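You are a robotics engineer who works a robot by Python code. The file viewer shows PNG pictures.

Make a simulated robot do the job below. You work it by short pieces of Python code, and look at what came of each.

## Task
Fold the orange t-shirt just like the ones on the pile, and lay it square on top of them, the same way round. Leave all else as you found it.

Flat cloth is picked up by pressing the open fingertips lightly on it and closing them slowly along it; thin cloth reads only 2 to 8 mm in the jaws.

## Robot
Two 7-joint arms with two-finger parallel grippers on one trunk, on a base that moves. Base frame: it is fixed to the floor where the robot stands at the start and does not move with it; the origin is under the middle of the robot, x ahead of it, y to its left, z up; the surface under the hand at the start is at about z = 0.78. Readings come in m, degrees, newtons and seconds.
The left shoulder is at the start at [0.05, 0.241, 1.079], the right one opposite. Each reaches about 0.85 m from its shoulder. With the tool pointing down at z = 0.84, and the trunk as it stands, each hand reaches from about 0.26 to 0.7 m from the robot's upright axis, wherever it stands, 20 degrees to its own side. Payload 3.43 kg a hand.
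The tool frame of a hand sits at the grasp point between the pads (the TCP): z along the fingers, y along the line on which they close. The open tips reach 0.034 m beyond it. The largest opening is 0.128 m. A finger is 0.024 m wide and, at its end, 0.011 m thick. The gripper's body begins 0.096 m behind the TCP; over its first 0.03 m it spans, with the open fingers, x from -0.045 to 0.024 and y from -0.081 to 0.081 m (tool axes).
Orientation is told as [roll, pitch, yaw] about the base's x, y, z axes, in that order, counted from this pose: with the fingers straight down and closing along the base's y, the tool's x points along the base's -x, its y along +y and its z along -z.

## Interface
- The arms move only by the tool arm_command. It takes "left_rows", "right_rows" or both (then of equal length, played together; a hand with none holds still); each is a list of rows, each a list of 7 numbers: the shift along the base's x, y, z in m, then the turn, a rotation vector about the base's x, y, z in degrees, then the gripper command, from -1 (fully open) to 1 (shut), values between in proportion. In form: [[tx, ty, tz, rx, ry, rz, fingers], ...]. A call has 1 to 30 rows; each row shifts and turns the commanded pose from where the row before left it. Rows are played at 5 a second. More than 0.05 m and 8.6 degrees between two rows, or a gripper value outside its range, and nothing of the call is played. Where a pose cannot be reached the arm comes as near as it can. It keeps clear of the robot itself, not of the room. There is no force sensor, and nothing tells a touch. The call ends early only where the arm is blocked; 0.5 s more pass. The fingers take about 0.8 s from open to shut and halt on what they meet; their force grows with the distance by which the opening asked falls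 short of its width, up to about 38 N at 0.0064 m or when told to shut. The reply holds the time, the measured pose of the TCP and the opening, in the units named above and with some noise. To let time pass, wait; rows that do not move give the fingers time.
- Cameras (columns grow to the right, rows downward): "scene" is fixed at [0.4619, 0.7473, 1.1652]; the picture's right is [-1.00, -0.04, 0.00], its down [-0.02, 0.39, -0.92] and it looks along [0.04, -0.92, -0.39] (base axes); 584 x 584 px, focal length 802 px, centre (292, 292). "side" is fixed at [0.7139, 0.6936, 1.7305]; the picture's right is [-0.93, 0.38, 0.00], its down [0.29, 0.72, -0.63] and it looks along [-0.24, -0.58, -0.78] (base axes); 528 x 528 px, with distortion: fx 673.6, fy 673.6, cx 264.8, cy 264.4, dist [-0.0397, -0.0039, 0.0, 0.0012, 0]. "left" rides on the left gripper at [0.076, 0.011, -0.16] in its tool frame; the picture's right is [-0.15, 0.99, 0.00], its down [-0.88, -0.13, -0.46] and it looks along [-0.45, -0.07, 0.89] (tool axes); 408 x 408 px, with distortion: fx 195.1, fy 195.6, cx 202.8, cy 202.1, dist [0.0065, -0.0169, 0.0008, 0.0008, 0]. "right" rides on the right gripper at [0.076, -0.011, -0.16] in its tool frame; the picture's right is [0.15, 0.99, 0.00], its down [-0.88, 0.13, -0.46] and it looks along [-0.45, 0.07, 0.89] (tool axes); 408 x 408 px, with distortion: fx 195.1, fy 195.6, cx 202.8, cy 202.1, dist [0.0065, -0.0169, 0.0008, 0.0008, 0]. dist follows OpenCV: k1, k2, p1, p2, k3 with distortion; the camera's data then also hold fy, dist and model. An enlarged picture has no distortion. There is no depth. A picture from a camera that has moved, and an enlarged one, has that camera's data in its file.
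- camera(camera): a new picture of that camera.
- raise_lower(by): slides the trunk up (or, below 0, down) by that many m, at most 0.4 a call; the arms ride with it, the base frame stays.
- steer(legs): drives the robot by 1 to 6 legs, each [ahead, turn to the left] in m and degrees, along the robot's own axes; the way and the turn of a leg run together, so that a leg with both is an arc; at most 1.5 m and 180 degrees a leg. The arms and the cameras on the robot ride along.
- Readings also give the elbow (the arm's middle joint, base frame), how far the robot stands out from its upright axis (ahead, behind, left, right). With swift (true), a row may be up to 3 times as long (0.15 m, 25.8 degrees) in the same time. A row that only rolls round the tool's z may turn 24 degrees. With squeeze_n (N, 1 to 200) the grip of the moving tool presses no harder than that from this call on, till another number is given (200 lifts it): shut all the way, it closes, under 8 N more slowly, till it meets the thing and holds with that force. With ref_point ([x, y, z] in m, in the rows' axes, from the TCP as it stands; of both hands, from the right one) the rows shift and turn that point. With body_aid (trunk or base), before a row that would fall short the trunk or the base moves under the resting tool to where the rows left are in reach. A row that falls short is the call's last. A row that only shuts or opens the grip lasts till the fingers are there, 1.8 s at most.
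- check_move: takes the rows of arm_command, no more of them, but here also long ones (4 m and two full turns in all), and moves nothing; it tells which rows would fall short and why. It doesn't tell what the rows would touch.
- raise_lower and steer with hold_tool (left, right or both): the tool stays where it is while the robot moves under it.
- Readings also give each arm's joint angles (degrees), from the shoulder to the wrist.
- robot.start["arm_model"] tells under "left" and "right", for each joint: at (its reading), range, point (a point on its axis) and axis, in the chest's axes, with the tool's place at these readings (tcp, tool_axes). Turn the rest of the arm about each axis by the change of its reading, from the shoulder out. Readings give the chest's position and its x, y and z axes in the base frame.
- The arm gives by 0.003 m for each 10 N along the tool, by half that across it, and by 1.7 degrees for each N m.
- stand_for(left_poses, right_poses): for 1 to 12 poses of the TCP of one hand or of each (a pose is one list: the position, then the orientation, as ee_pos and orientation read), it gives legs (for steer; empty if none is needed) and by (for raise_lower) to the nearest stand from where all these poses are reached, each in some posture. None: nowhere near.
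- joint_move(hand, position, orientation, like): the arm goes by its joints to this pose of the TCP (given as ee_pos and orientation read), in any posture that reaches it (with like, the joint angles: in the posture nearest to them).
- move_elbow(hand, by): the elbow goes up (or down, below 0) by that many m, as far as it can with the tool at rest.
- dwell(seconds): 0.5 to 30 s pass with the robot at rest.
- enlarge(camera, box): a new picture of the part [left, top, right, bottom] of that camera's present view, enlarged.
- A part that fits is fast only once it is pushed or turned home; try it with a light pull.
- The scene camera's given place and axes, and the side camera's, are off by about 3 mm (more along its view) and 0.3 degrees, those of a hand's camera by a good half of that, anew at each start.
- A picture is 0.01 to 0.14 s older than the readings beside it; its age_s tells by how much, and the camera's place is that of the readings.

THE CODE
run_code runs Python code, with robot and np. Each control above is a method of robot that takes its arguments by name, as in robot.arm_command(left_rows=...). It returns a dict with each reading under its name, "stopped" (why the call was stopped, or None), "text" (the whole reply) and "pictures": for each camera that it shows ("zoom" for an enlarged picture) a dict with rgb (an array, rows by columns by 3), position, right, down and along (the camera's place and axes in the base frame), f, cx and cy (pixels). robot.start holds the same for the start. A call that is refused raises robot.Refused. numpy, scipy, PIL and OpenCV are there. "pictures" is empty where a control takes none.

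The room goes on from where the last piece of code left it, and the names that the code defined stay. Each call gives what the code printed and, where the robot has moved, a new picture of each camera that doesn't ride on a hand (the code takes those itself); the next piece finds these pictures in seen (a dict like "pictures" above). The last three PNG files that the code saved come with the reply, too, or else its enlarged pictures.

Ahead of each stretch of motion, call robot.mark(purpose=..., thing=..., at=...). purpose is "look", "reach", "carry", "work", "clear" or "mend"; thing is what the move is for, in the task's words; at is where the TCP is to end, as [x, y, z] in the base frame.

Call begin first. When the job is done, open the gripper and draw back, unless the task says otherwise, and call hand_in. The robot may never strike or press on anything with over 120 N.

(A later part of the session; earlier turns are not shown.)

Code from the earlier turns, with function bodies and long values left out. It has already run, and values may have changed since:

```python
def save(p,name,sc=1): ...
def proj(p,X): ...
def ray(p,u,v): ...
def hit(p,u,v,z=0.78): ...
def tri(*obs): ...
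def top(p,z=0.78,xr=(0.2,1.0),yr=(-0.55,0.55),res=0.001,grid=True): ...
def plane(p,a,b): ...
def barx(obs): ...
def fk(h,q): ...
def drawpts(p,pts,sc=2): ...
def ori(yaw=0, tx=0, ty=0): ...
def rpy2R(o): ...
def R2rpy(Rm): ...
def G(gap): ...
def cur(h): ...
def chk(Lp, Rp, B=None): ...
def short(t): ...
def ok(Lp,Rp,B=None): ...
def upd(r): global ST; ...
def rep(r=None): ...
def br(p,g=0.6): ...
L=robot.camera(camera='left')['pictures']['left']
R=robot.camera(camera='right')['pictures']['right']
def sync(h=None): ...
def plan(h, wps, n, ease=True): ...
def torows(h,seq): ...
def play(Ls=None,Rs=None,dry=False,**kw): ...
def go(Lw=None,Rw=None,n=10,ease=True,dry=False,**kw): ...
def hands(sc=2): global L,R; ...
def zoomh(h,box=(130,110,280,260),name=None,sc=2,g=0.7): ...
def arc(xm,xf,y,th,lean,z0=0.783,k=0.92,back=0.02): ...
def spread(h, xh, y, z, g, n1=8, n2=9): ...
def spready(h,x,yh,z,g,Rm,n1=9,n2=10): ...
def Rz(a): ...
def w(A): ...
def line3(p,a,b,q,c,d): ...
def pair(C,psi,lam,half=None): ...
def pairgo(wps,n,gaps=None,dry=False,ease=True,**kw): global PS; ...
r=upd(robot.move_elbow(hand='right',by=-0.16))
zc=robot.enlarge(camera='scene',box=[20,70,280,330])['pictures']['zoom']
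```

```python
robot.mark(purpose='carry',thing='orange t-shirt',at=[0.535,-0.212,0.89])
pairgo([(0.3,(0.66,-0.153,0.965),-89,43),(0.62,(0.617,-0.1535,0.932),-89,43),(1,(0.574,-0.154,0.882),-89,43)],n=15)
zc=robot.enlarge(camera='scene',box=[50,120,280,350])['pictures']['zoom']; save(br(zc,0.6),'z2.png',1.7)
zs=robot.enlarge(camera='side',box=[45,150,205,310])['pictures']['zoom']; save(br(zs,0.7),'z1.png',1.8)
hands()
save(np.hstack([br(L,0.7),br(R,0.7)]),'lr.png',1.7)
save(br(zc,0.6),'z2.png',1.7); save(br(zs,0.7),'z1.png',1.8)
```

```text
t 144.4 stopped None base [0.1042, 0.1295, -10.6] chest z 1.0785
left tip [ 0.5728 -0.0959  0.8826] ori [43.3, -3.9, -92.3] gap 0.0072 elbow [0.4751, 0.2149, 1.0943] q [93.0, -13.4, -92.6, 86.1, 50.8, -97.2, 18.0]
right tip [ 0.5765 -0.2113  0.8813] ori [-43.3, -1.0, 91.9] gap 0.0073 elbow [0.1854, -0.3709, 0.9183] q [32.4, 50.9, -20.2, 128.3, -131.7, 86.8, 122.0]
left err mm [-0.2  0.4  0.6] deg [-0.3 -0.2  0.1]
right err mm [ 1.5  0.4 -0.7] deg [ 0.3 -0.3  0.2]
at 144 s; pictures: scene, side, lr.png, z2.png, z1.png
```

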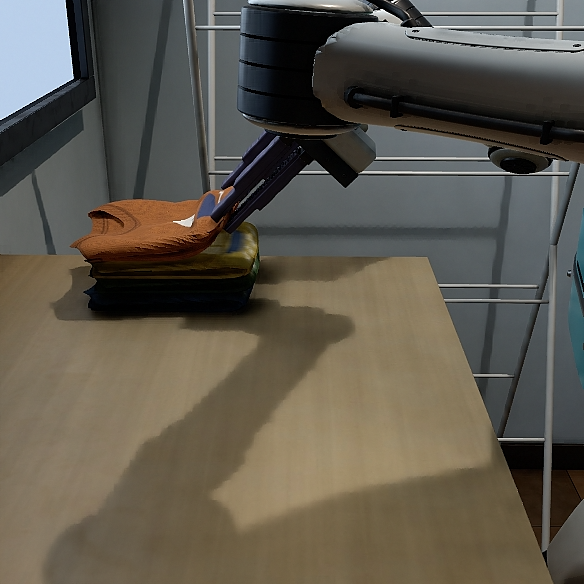

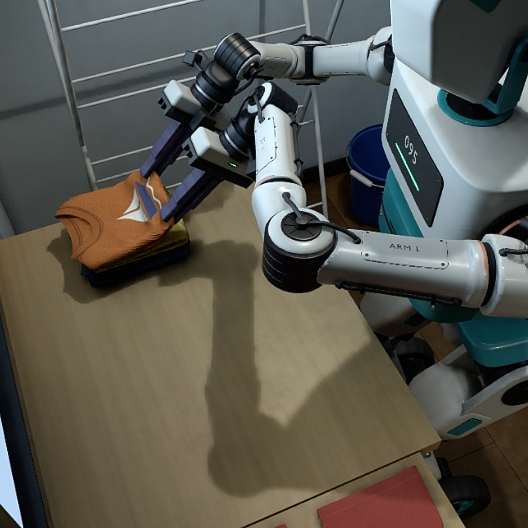

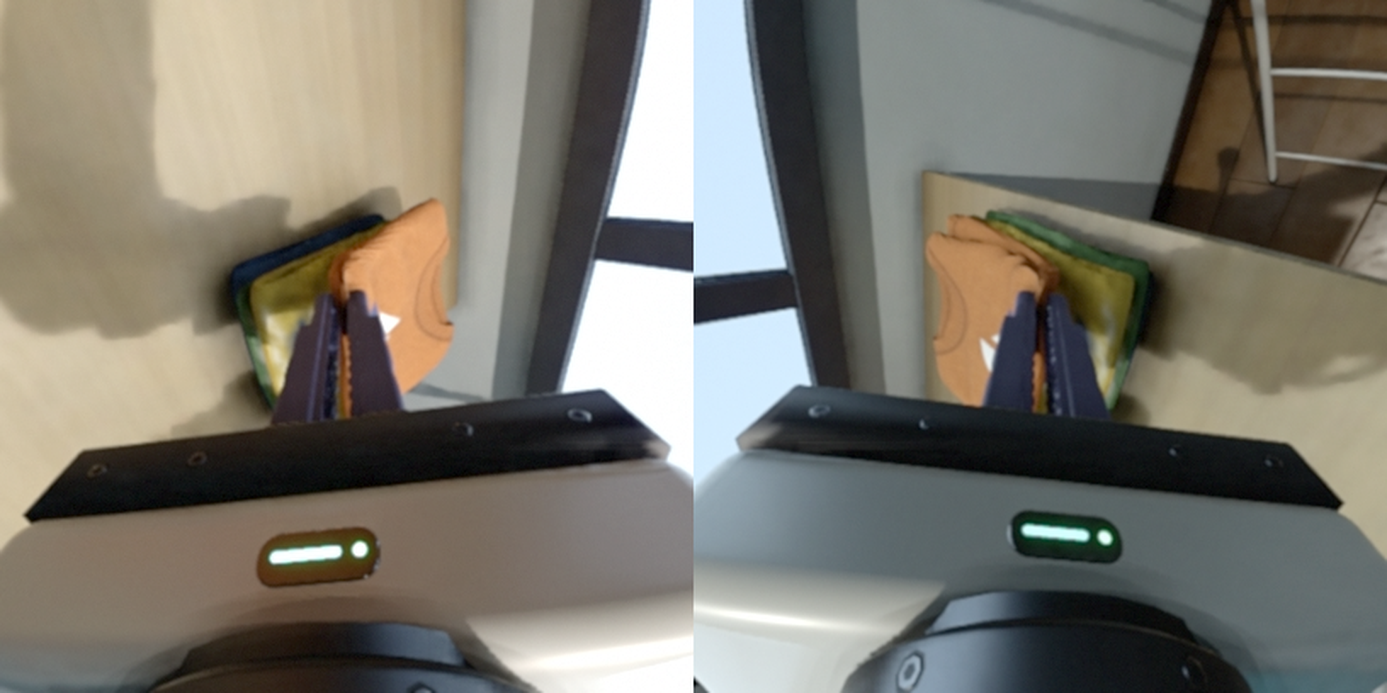

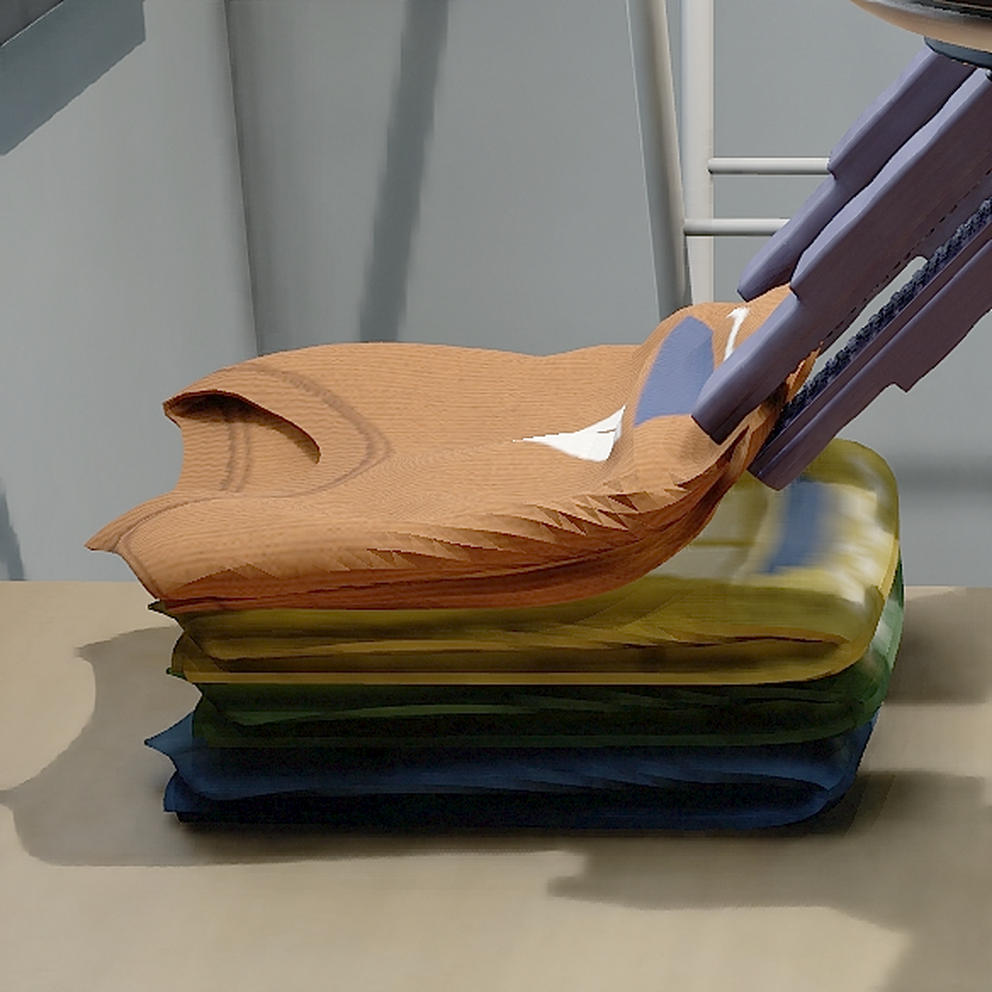

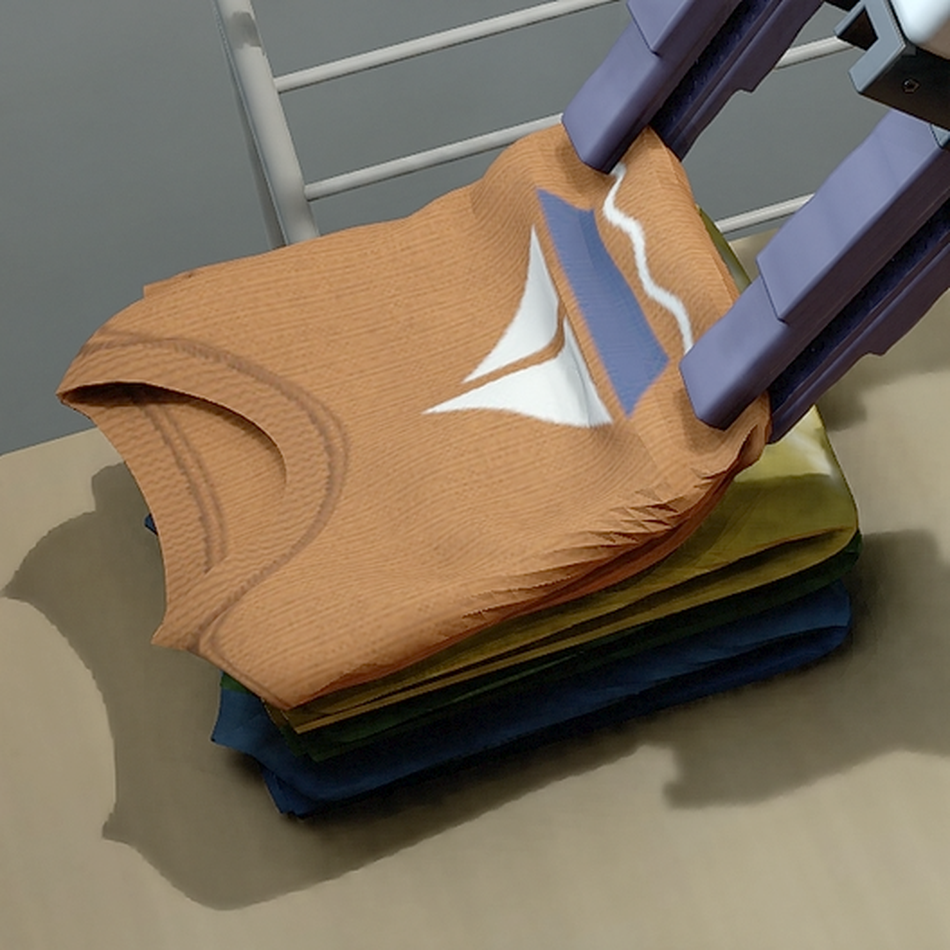

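```python
for n,a,b in [('collar near',(152,643),(86,546)),('collar far',(57,394),(164,406)),('sh near',(285,707),(165,600)),('sail tip',(423,412),(515,440)),('yellow fold corner',(857,525),(845,640)),('blue collar',(212,741),(146,742))]:
    print(n,tri((zs,a[0]/1.8,a[1]/1.8),(zc,b[0]/1.7,b[1]/1.7)))
print('hem near corner',tri((L,436/1.7,200/1.7),(zc,165/1.7,603/1.7)))
save(top(zs,z=0.860,xr=(0.50,0.78),yr=(-0.28,-0.03),res=0.0003),'t2.png')
```

```text
collar near (array([ 0.74788059, -0.09835264,  0.85524625]), [0.0016, 0.0016])
collar far (array([ 0.75420922, -0.19901013,  0.86175886]), [0.002, 0.002])
sh near (array([ 0.71754035, -0.06240428,  0.85396668]), [0.0011, 0.0011])
sail tip (array([ 0.64908453, -0.15094868,  0.86580419]), [0.0045, 0.0045])
yellow fold corner (array([ 0.54541653, -0.0774005 ,  0.84069349]), [0.0026, 0.0026])
blue collar (array([ 0.74122113, -0.10846083,  0.79496258]), [0.0014, 0.0014])
hem near corner (array([ 0.71768519, -0.05942552,  0.85362513]), [0.0001, 0.0001])
at 144 s; pictures: t2.png
```

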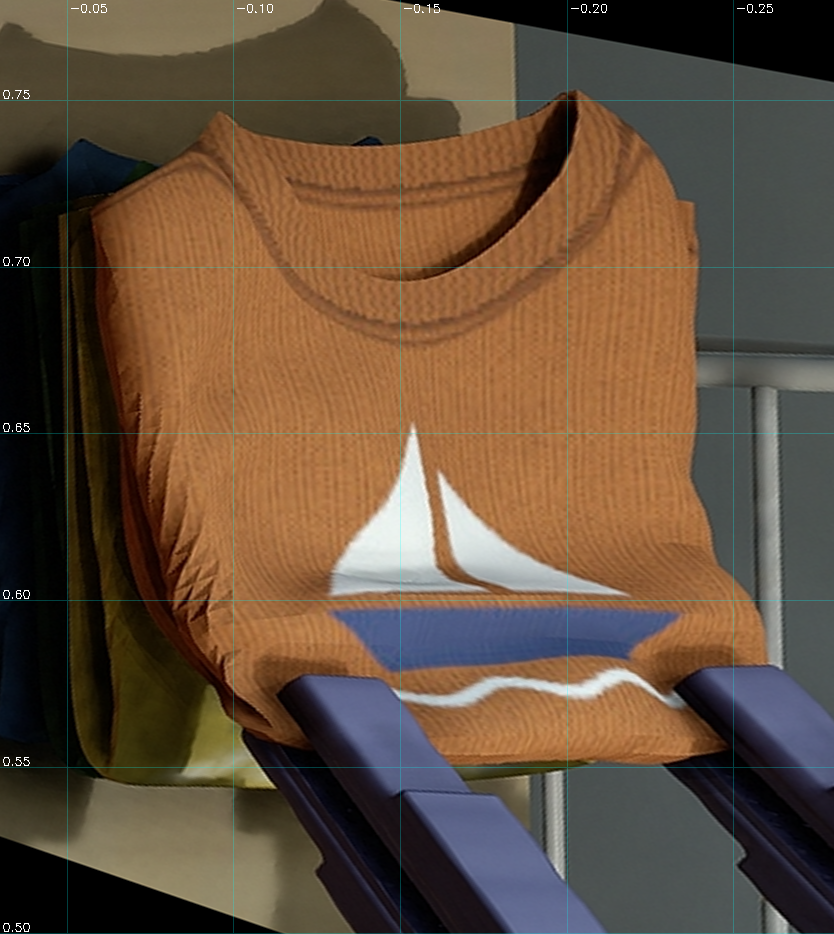

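```python
robot.mark(purpose='carry',thing='orange t-shirt',at=[0.532,-0.214,0.887])
pairgo([(0.6,(0.560,-0.157,0.872),-89.5,45),(1,(0.556,-0.157,0.863),-89.5,46)],n=6)
zc=robot.enlarge(camera='scene',box=[60,130,290,360])['pictures']['zoom']; save(br(zc,0.6),'z2.png',1.7)
zs=robot.enlarge(camera='side',box=[45,150,205,310])['pictures']['zoom']; save(br(zs,0.7),'z1.png',1.8)
hands()
save(np.hstack([br(L,0.7),br(R,0.7)]),'lr.png',1.7)
save(br(zc,0.6),'z2.png',1.7); save(br(zs,0.7),'z1.png',1.8)
```

```text
t 146.1 stopped None base [0.1042, 0.1295, -10.6] chest z 1.0785
left tip [ 0.5548 -0.0999  0.8622] ori [46.2, -3.6, -93.2] gap 0.0072 elbow [0.468, 0.2012, 1.0847] q [91.2, -15.7, -96.2, 88.3, 47.4, -98.4, 22.3]
right tip [ 0.5577 -0.2147  0.863 ] ori [-45.9, -0.8, 91.3] gap 0.0073 elbow [0.1448, -0.3801, 0.9162] q [21.2, 54.9, -16.0, 133.5, -135.5, 79.7, 124.0]
left err mm [-0.7 -0.6 -0.8] deg [-0.1 -0.1 -0.1]
right err mm [ 1.2 -0.1  0. ] deg [0.1 0.1 0.1]
at 146 s; pictures: scene, side, lr.png, z2.png, z1.png
```

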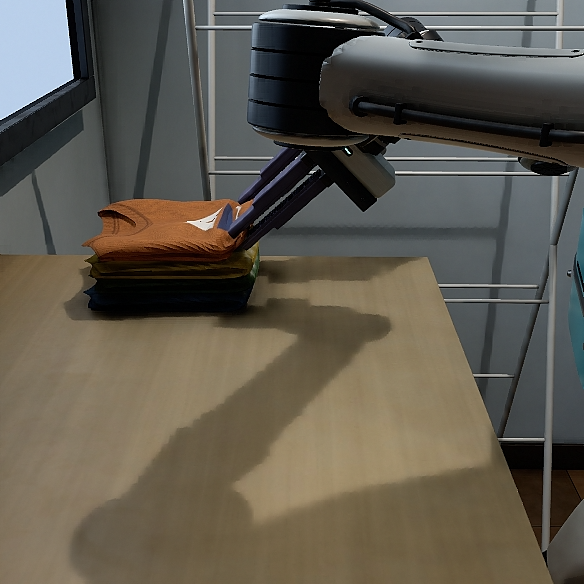

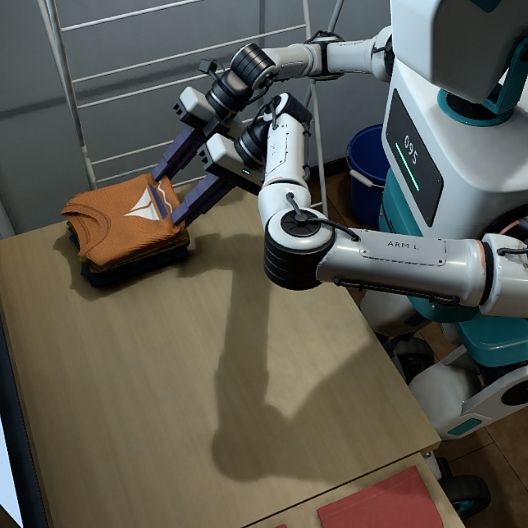

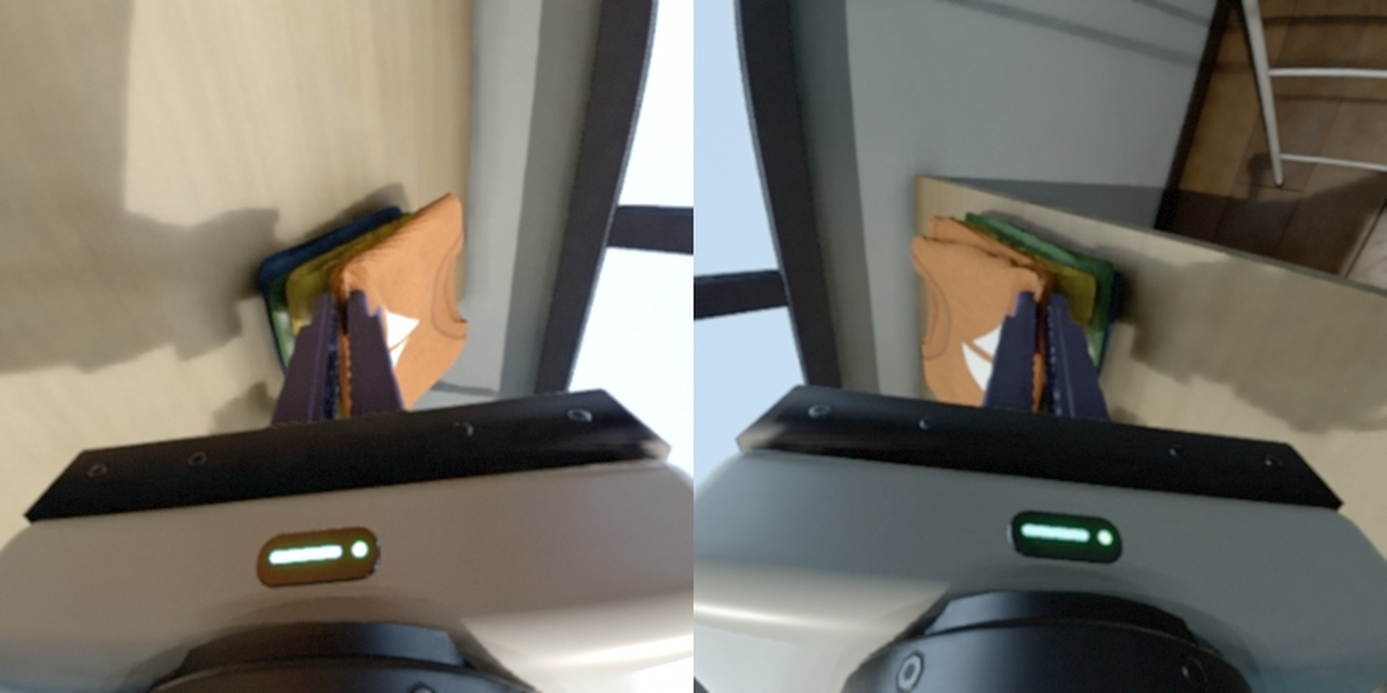

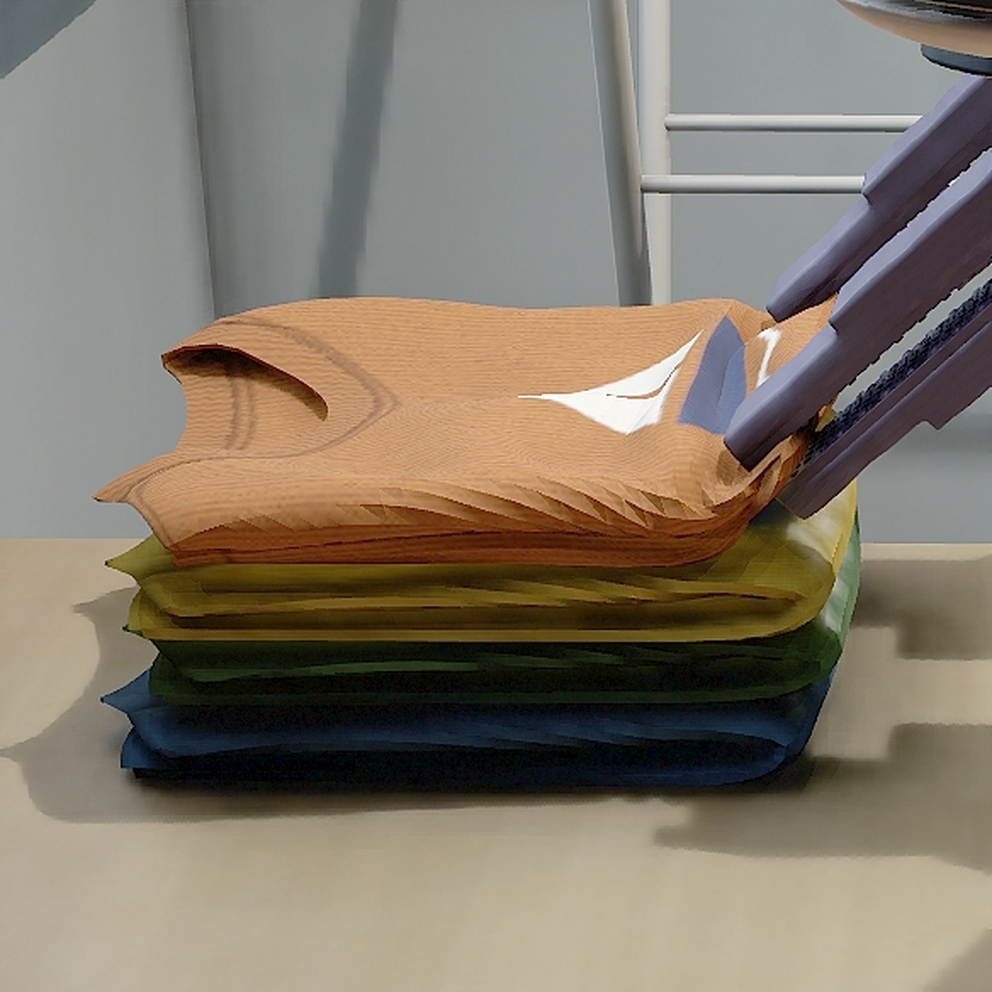

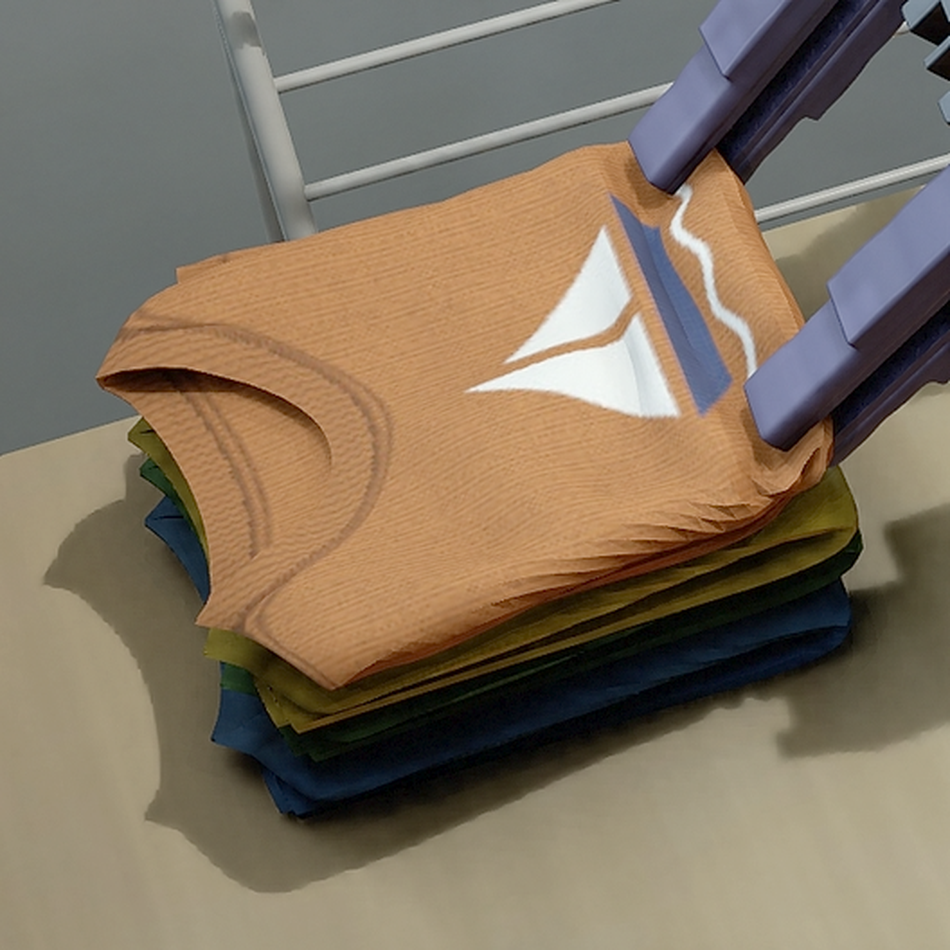

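```python
robot.mark(purpose='clear',thing='orange t-shirt',at=[0.49,-0.214,0.93])
pairgo([(0.15,(0.556,-0.157,0.8635),-89.5,46),(0.4,(0.552,-0.157,0.866),-89.5,45),(0.72,(0.525,-0.157,0.874),-89.5,38),(1,(0.50,-0.157,0.90),-89.5,28)],n=14,gaps=[0.013,0.026,0.034,0.04],ease=False)
zc=robot.enlarge(camera='scene',box=[60,130,290,360])['pictures']['zoom']
zs=robot.enlarge(camera='side',box=[45,150,205,310])['pictures']['zoom']
hands()
save(np.hstack([br(L,0.7),br(R,0.7)]),'lr.png',1.7)
save(br(zc,0.6),'z2.png',1.7); save(br(zs,0.7),'z1.png',1.8)
```

```text
t 150.8 stopped None base [0.1042, 0.1295, -10.6] chest z 1.0791
left tip [ 0.4989 -0.0988  0.9014] ori [28.4, -4.8, -92.0] gap 0.0405 elbow [0.4696, 0.2083, 1.1113] q [95.7, -14.6, -83.9, 87.1, 66.7, -100.3, 18.6]
right tip [ 0.5013 -0.2154  0.8992] ori [-27.9, -0.8, 91.1] gap 0.0406 elbow [0.1943, -0.3901, 0.9618] q [43.8, 55.7, -21.5, 130.4, -112.6, 104.6, 128.3]
left err mm [-0.6  0.6  1.4] deg [-0.4 -0.3 -0.1]
right err mm [ 0.8 -0.7 -0.8] deg [-0.1  0.1  0.1]
at 151 s; pictures: scene, side, lr.png, z2.png, z1.png
```

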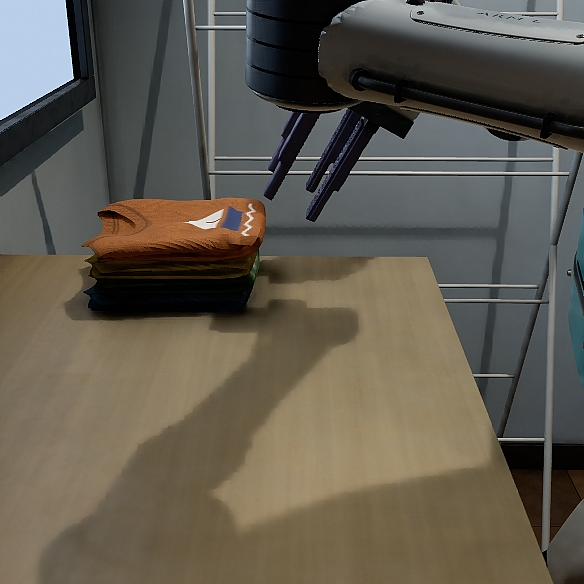

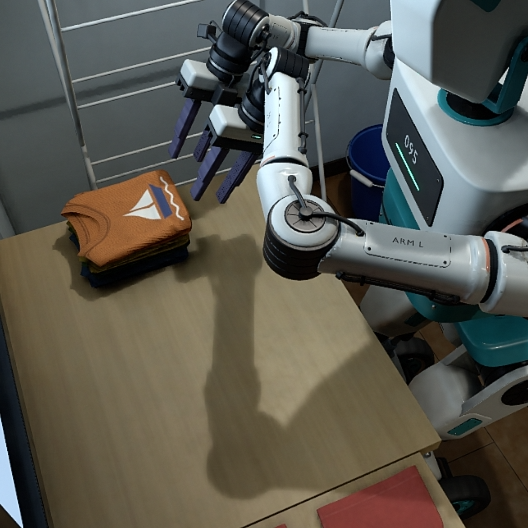

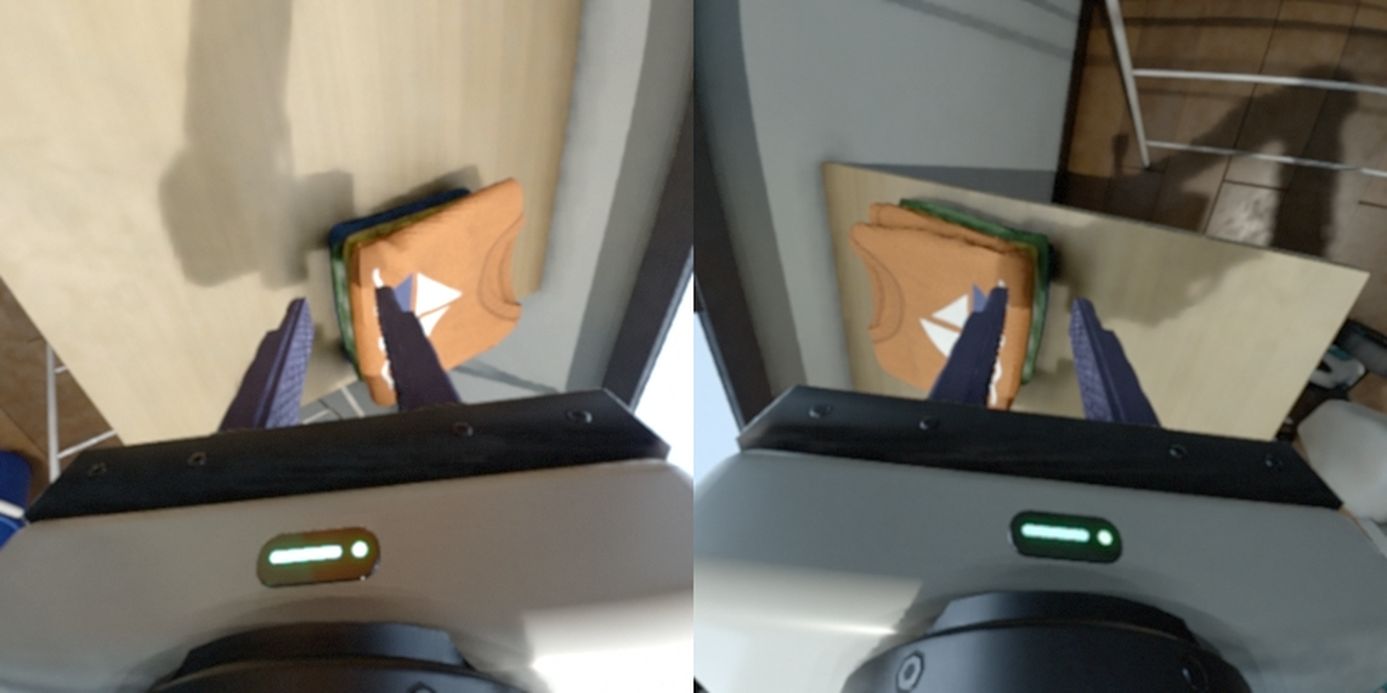

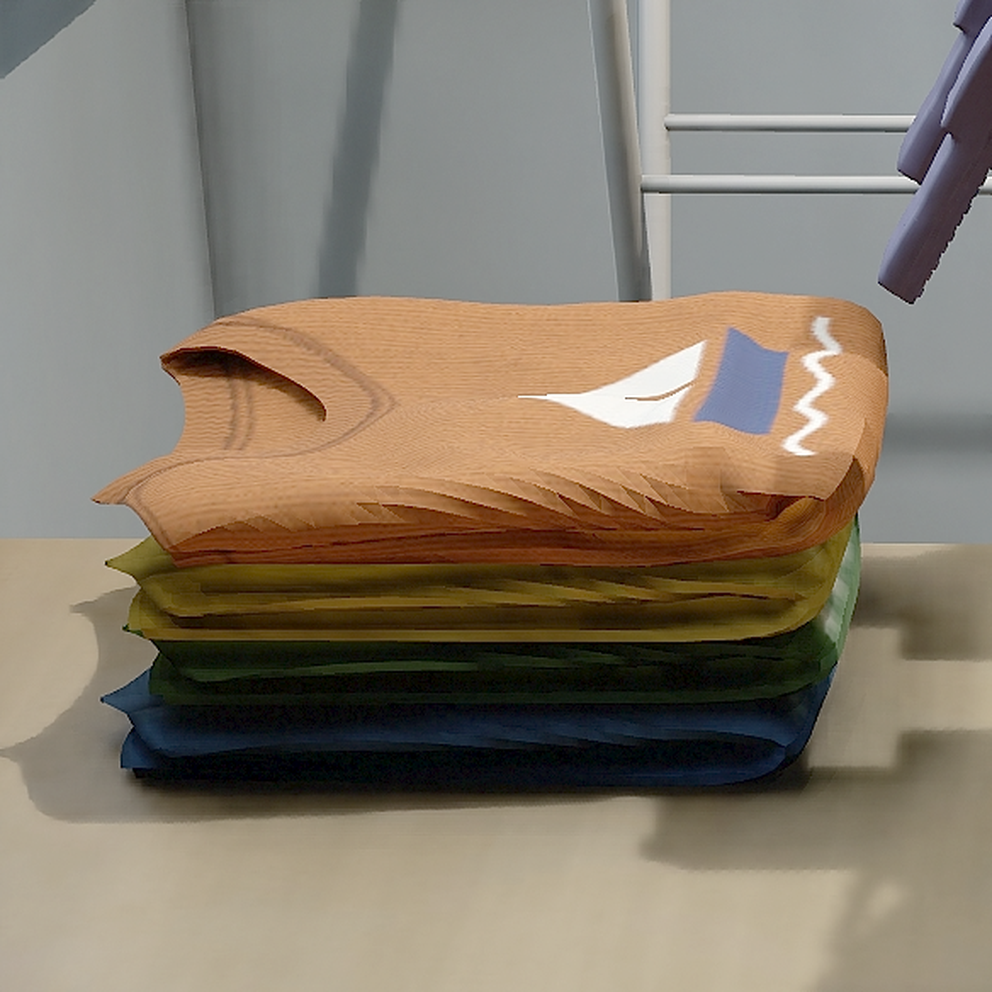

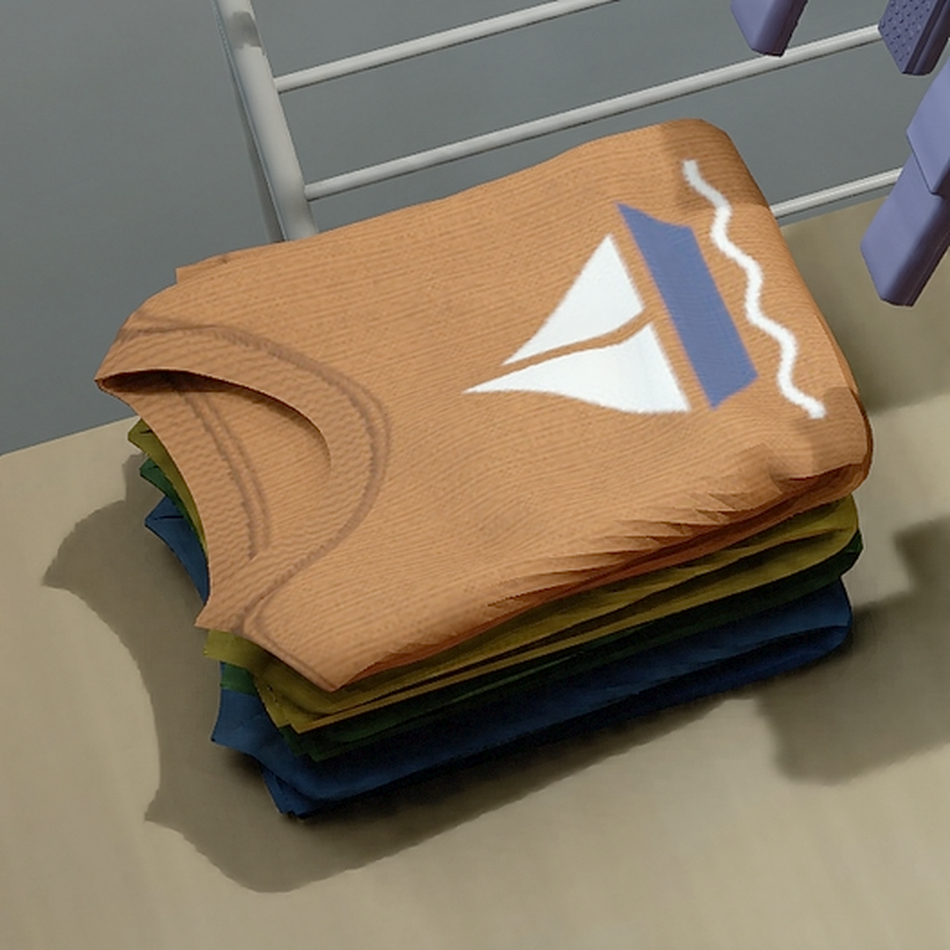

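```python
for n,a,b in [('collar near',(196,626),(92,499)),('collar far',(95,379),(160,358)),('sh near',(332,690),(178,556)),('sail tip',(462,390),(517,396))]:
    print(n,tri((zs,a[0]/1.8,a[1]/1.8),(zc,b[0]/1.7,b[1]/1.7)))
a=top(L,z=0.858,xr=(0.50,0.78),yr=(-0.28,-0.03),res=0.0005); b=top(R,z=0.858,xr=(0.50,0.78),yr=(-0.28,-0.03),res=0.0005); c=top(zs,z=0.860,xr=(0.50,0.78),yr=(-0.28,-0.03),res=0.0005)
save((255*(np.hstack([a,c,b])/255.)**0.7).astype(np.uint8),'t2.png')
robot.mark(purpose='clear',thing='orange t-shirt',at=[0.47,0.0,0.96])
go([(0.5,(0.495,0.07,0.925),ori(-90,24,-3),0.09),(1,(0.50,0.25,0.94),ori(-90,18),0.128)],
   [(0.5,(0.495,-0.115,0.92),ori(-270,28,1),0.09),(1,(0.49,-0.01,0.93),ori(-270,28),0.128)],n=14)
zc=robot.enlarge(camera='scene',box=[60,130,290,360])['pictures']['zoom']; save(br(zc,0.6),'z2.png',1.7)
```

```text
collar near (array([ 0.73486708, -0.09893228,  0.85630244]), [0.0017, 0.0017])
collar far (array([ 0.74252452, -0.19908807,  0.86340132]), [0.0021, 0.0021])
sh near (array([ 0.70366877, -0.06368002,  0.85385216]), [0.001, 0.001])
sail tip (array([ 0.63671982, -0.15553802,  0.86504064]), [0.0037, 0.0037])
t 154.1 stopped None base [0.1042, 0.1295, -10.6] chest z 1.0788
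left tip [0.4998 0.2502 0.9401] ori [18.0, -0.5, -90.2] gap 0.1279 elbow [0.4408, 0.5464, 1.1369] q [105.6, 51.4, -77.9, 135.5, 96.2, -101.1, 4.8]
right tip [ 0.4909 -0.0113  0.9309] ori [-28.3, -0.5, 89.8] gap 0.128 elbow [0.3652, -0.2869, 1.0449] q [81.2, 26.0, -61.6, 131.1, -110.1, 112.4, 172.5]
left err mm [-0.2  0.2  0.1] deg [-0.5  0.  -0.2]
right err mm [ 0.9 -1.3  0.9] deg [ 0.5 -0.3 -0.2]
at 154 s; pictures: scene, side, t2.png, z2.png
```

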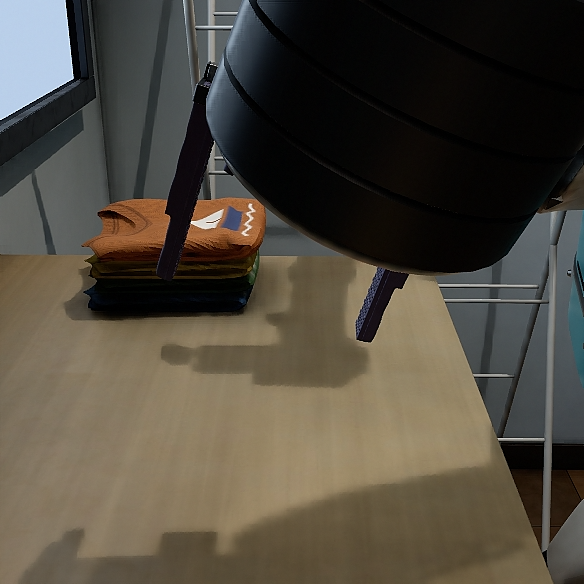

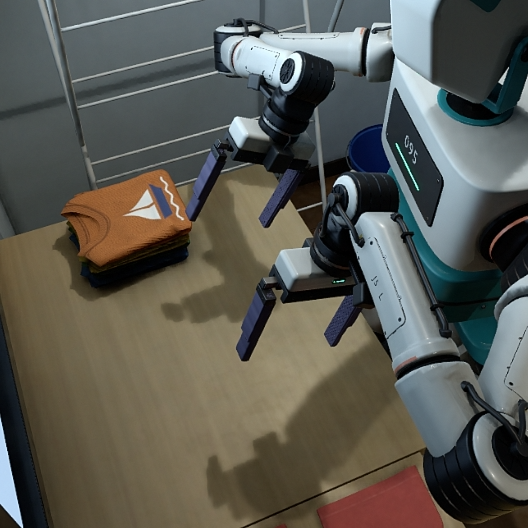

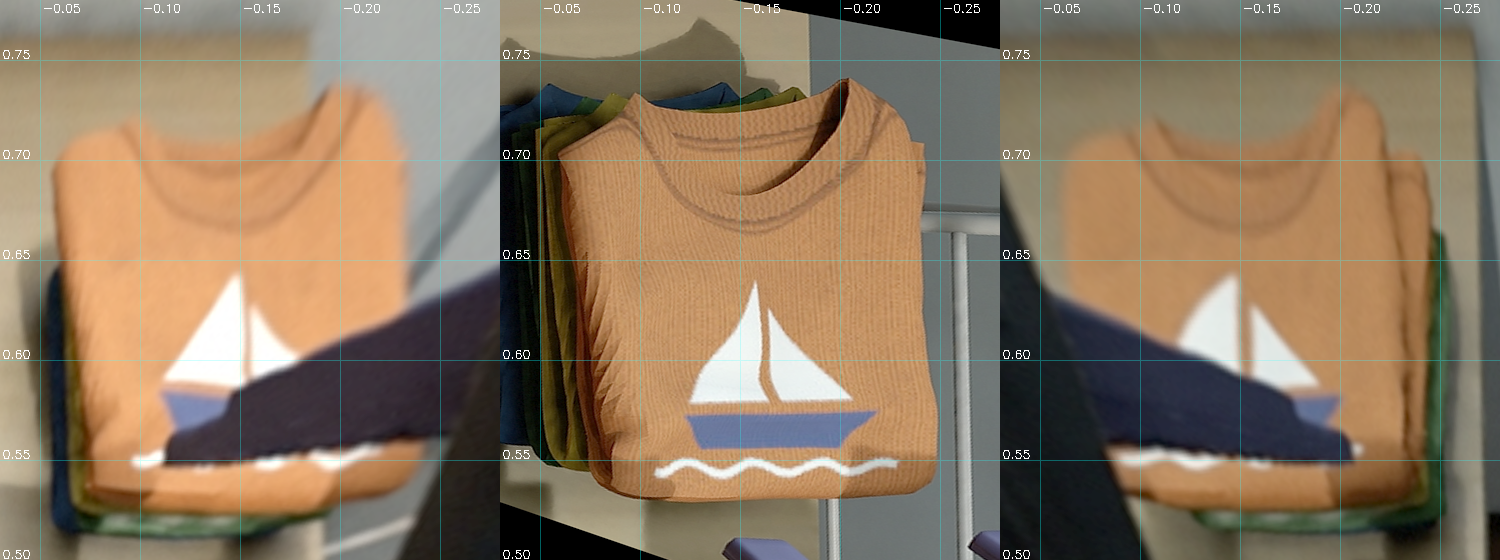

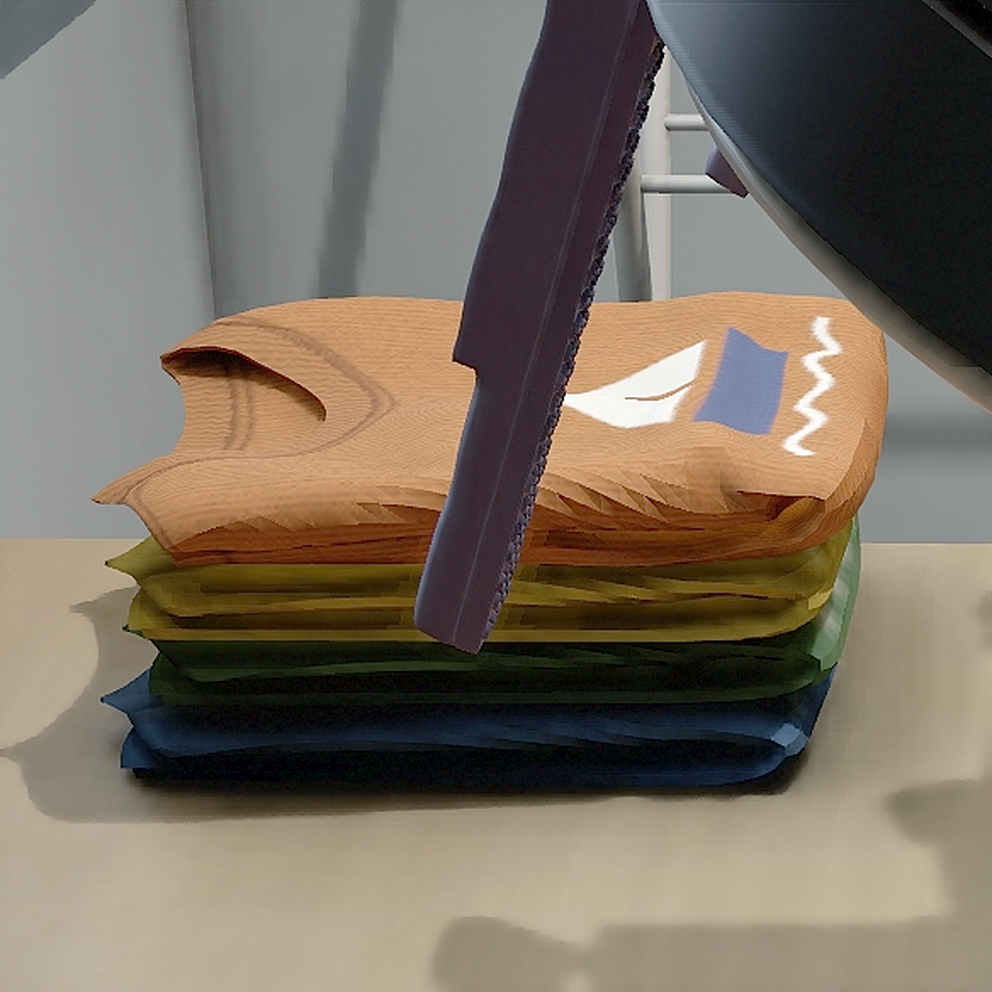

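Request:
hand_in()

```text
Handed in.
```

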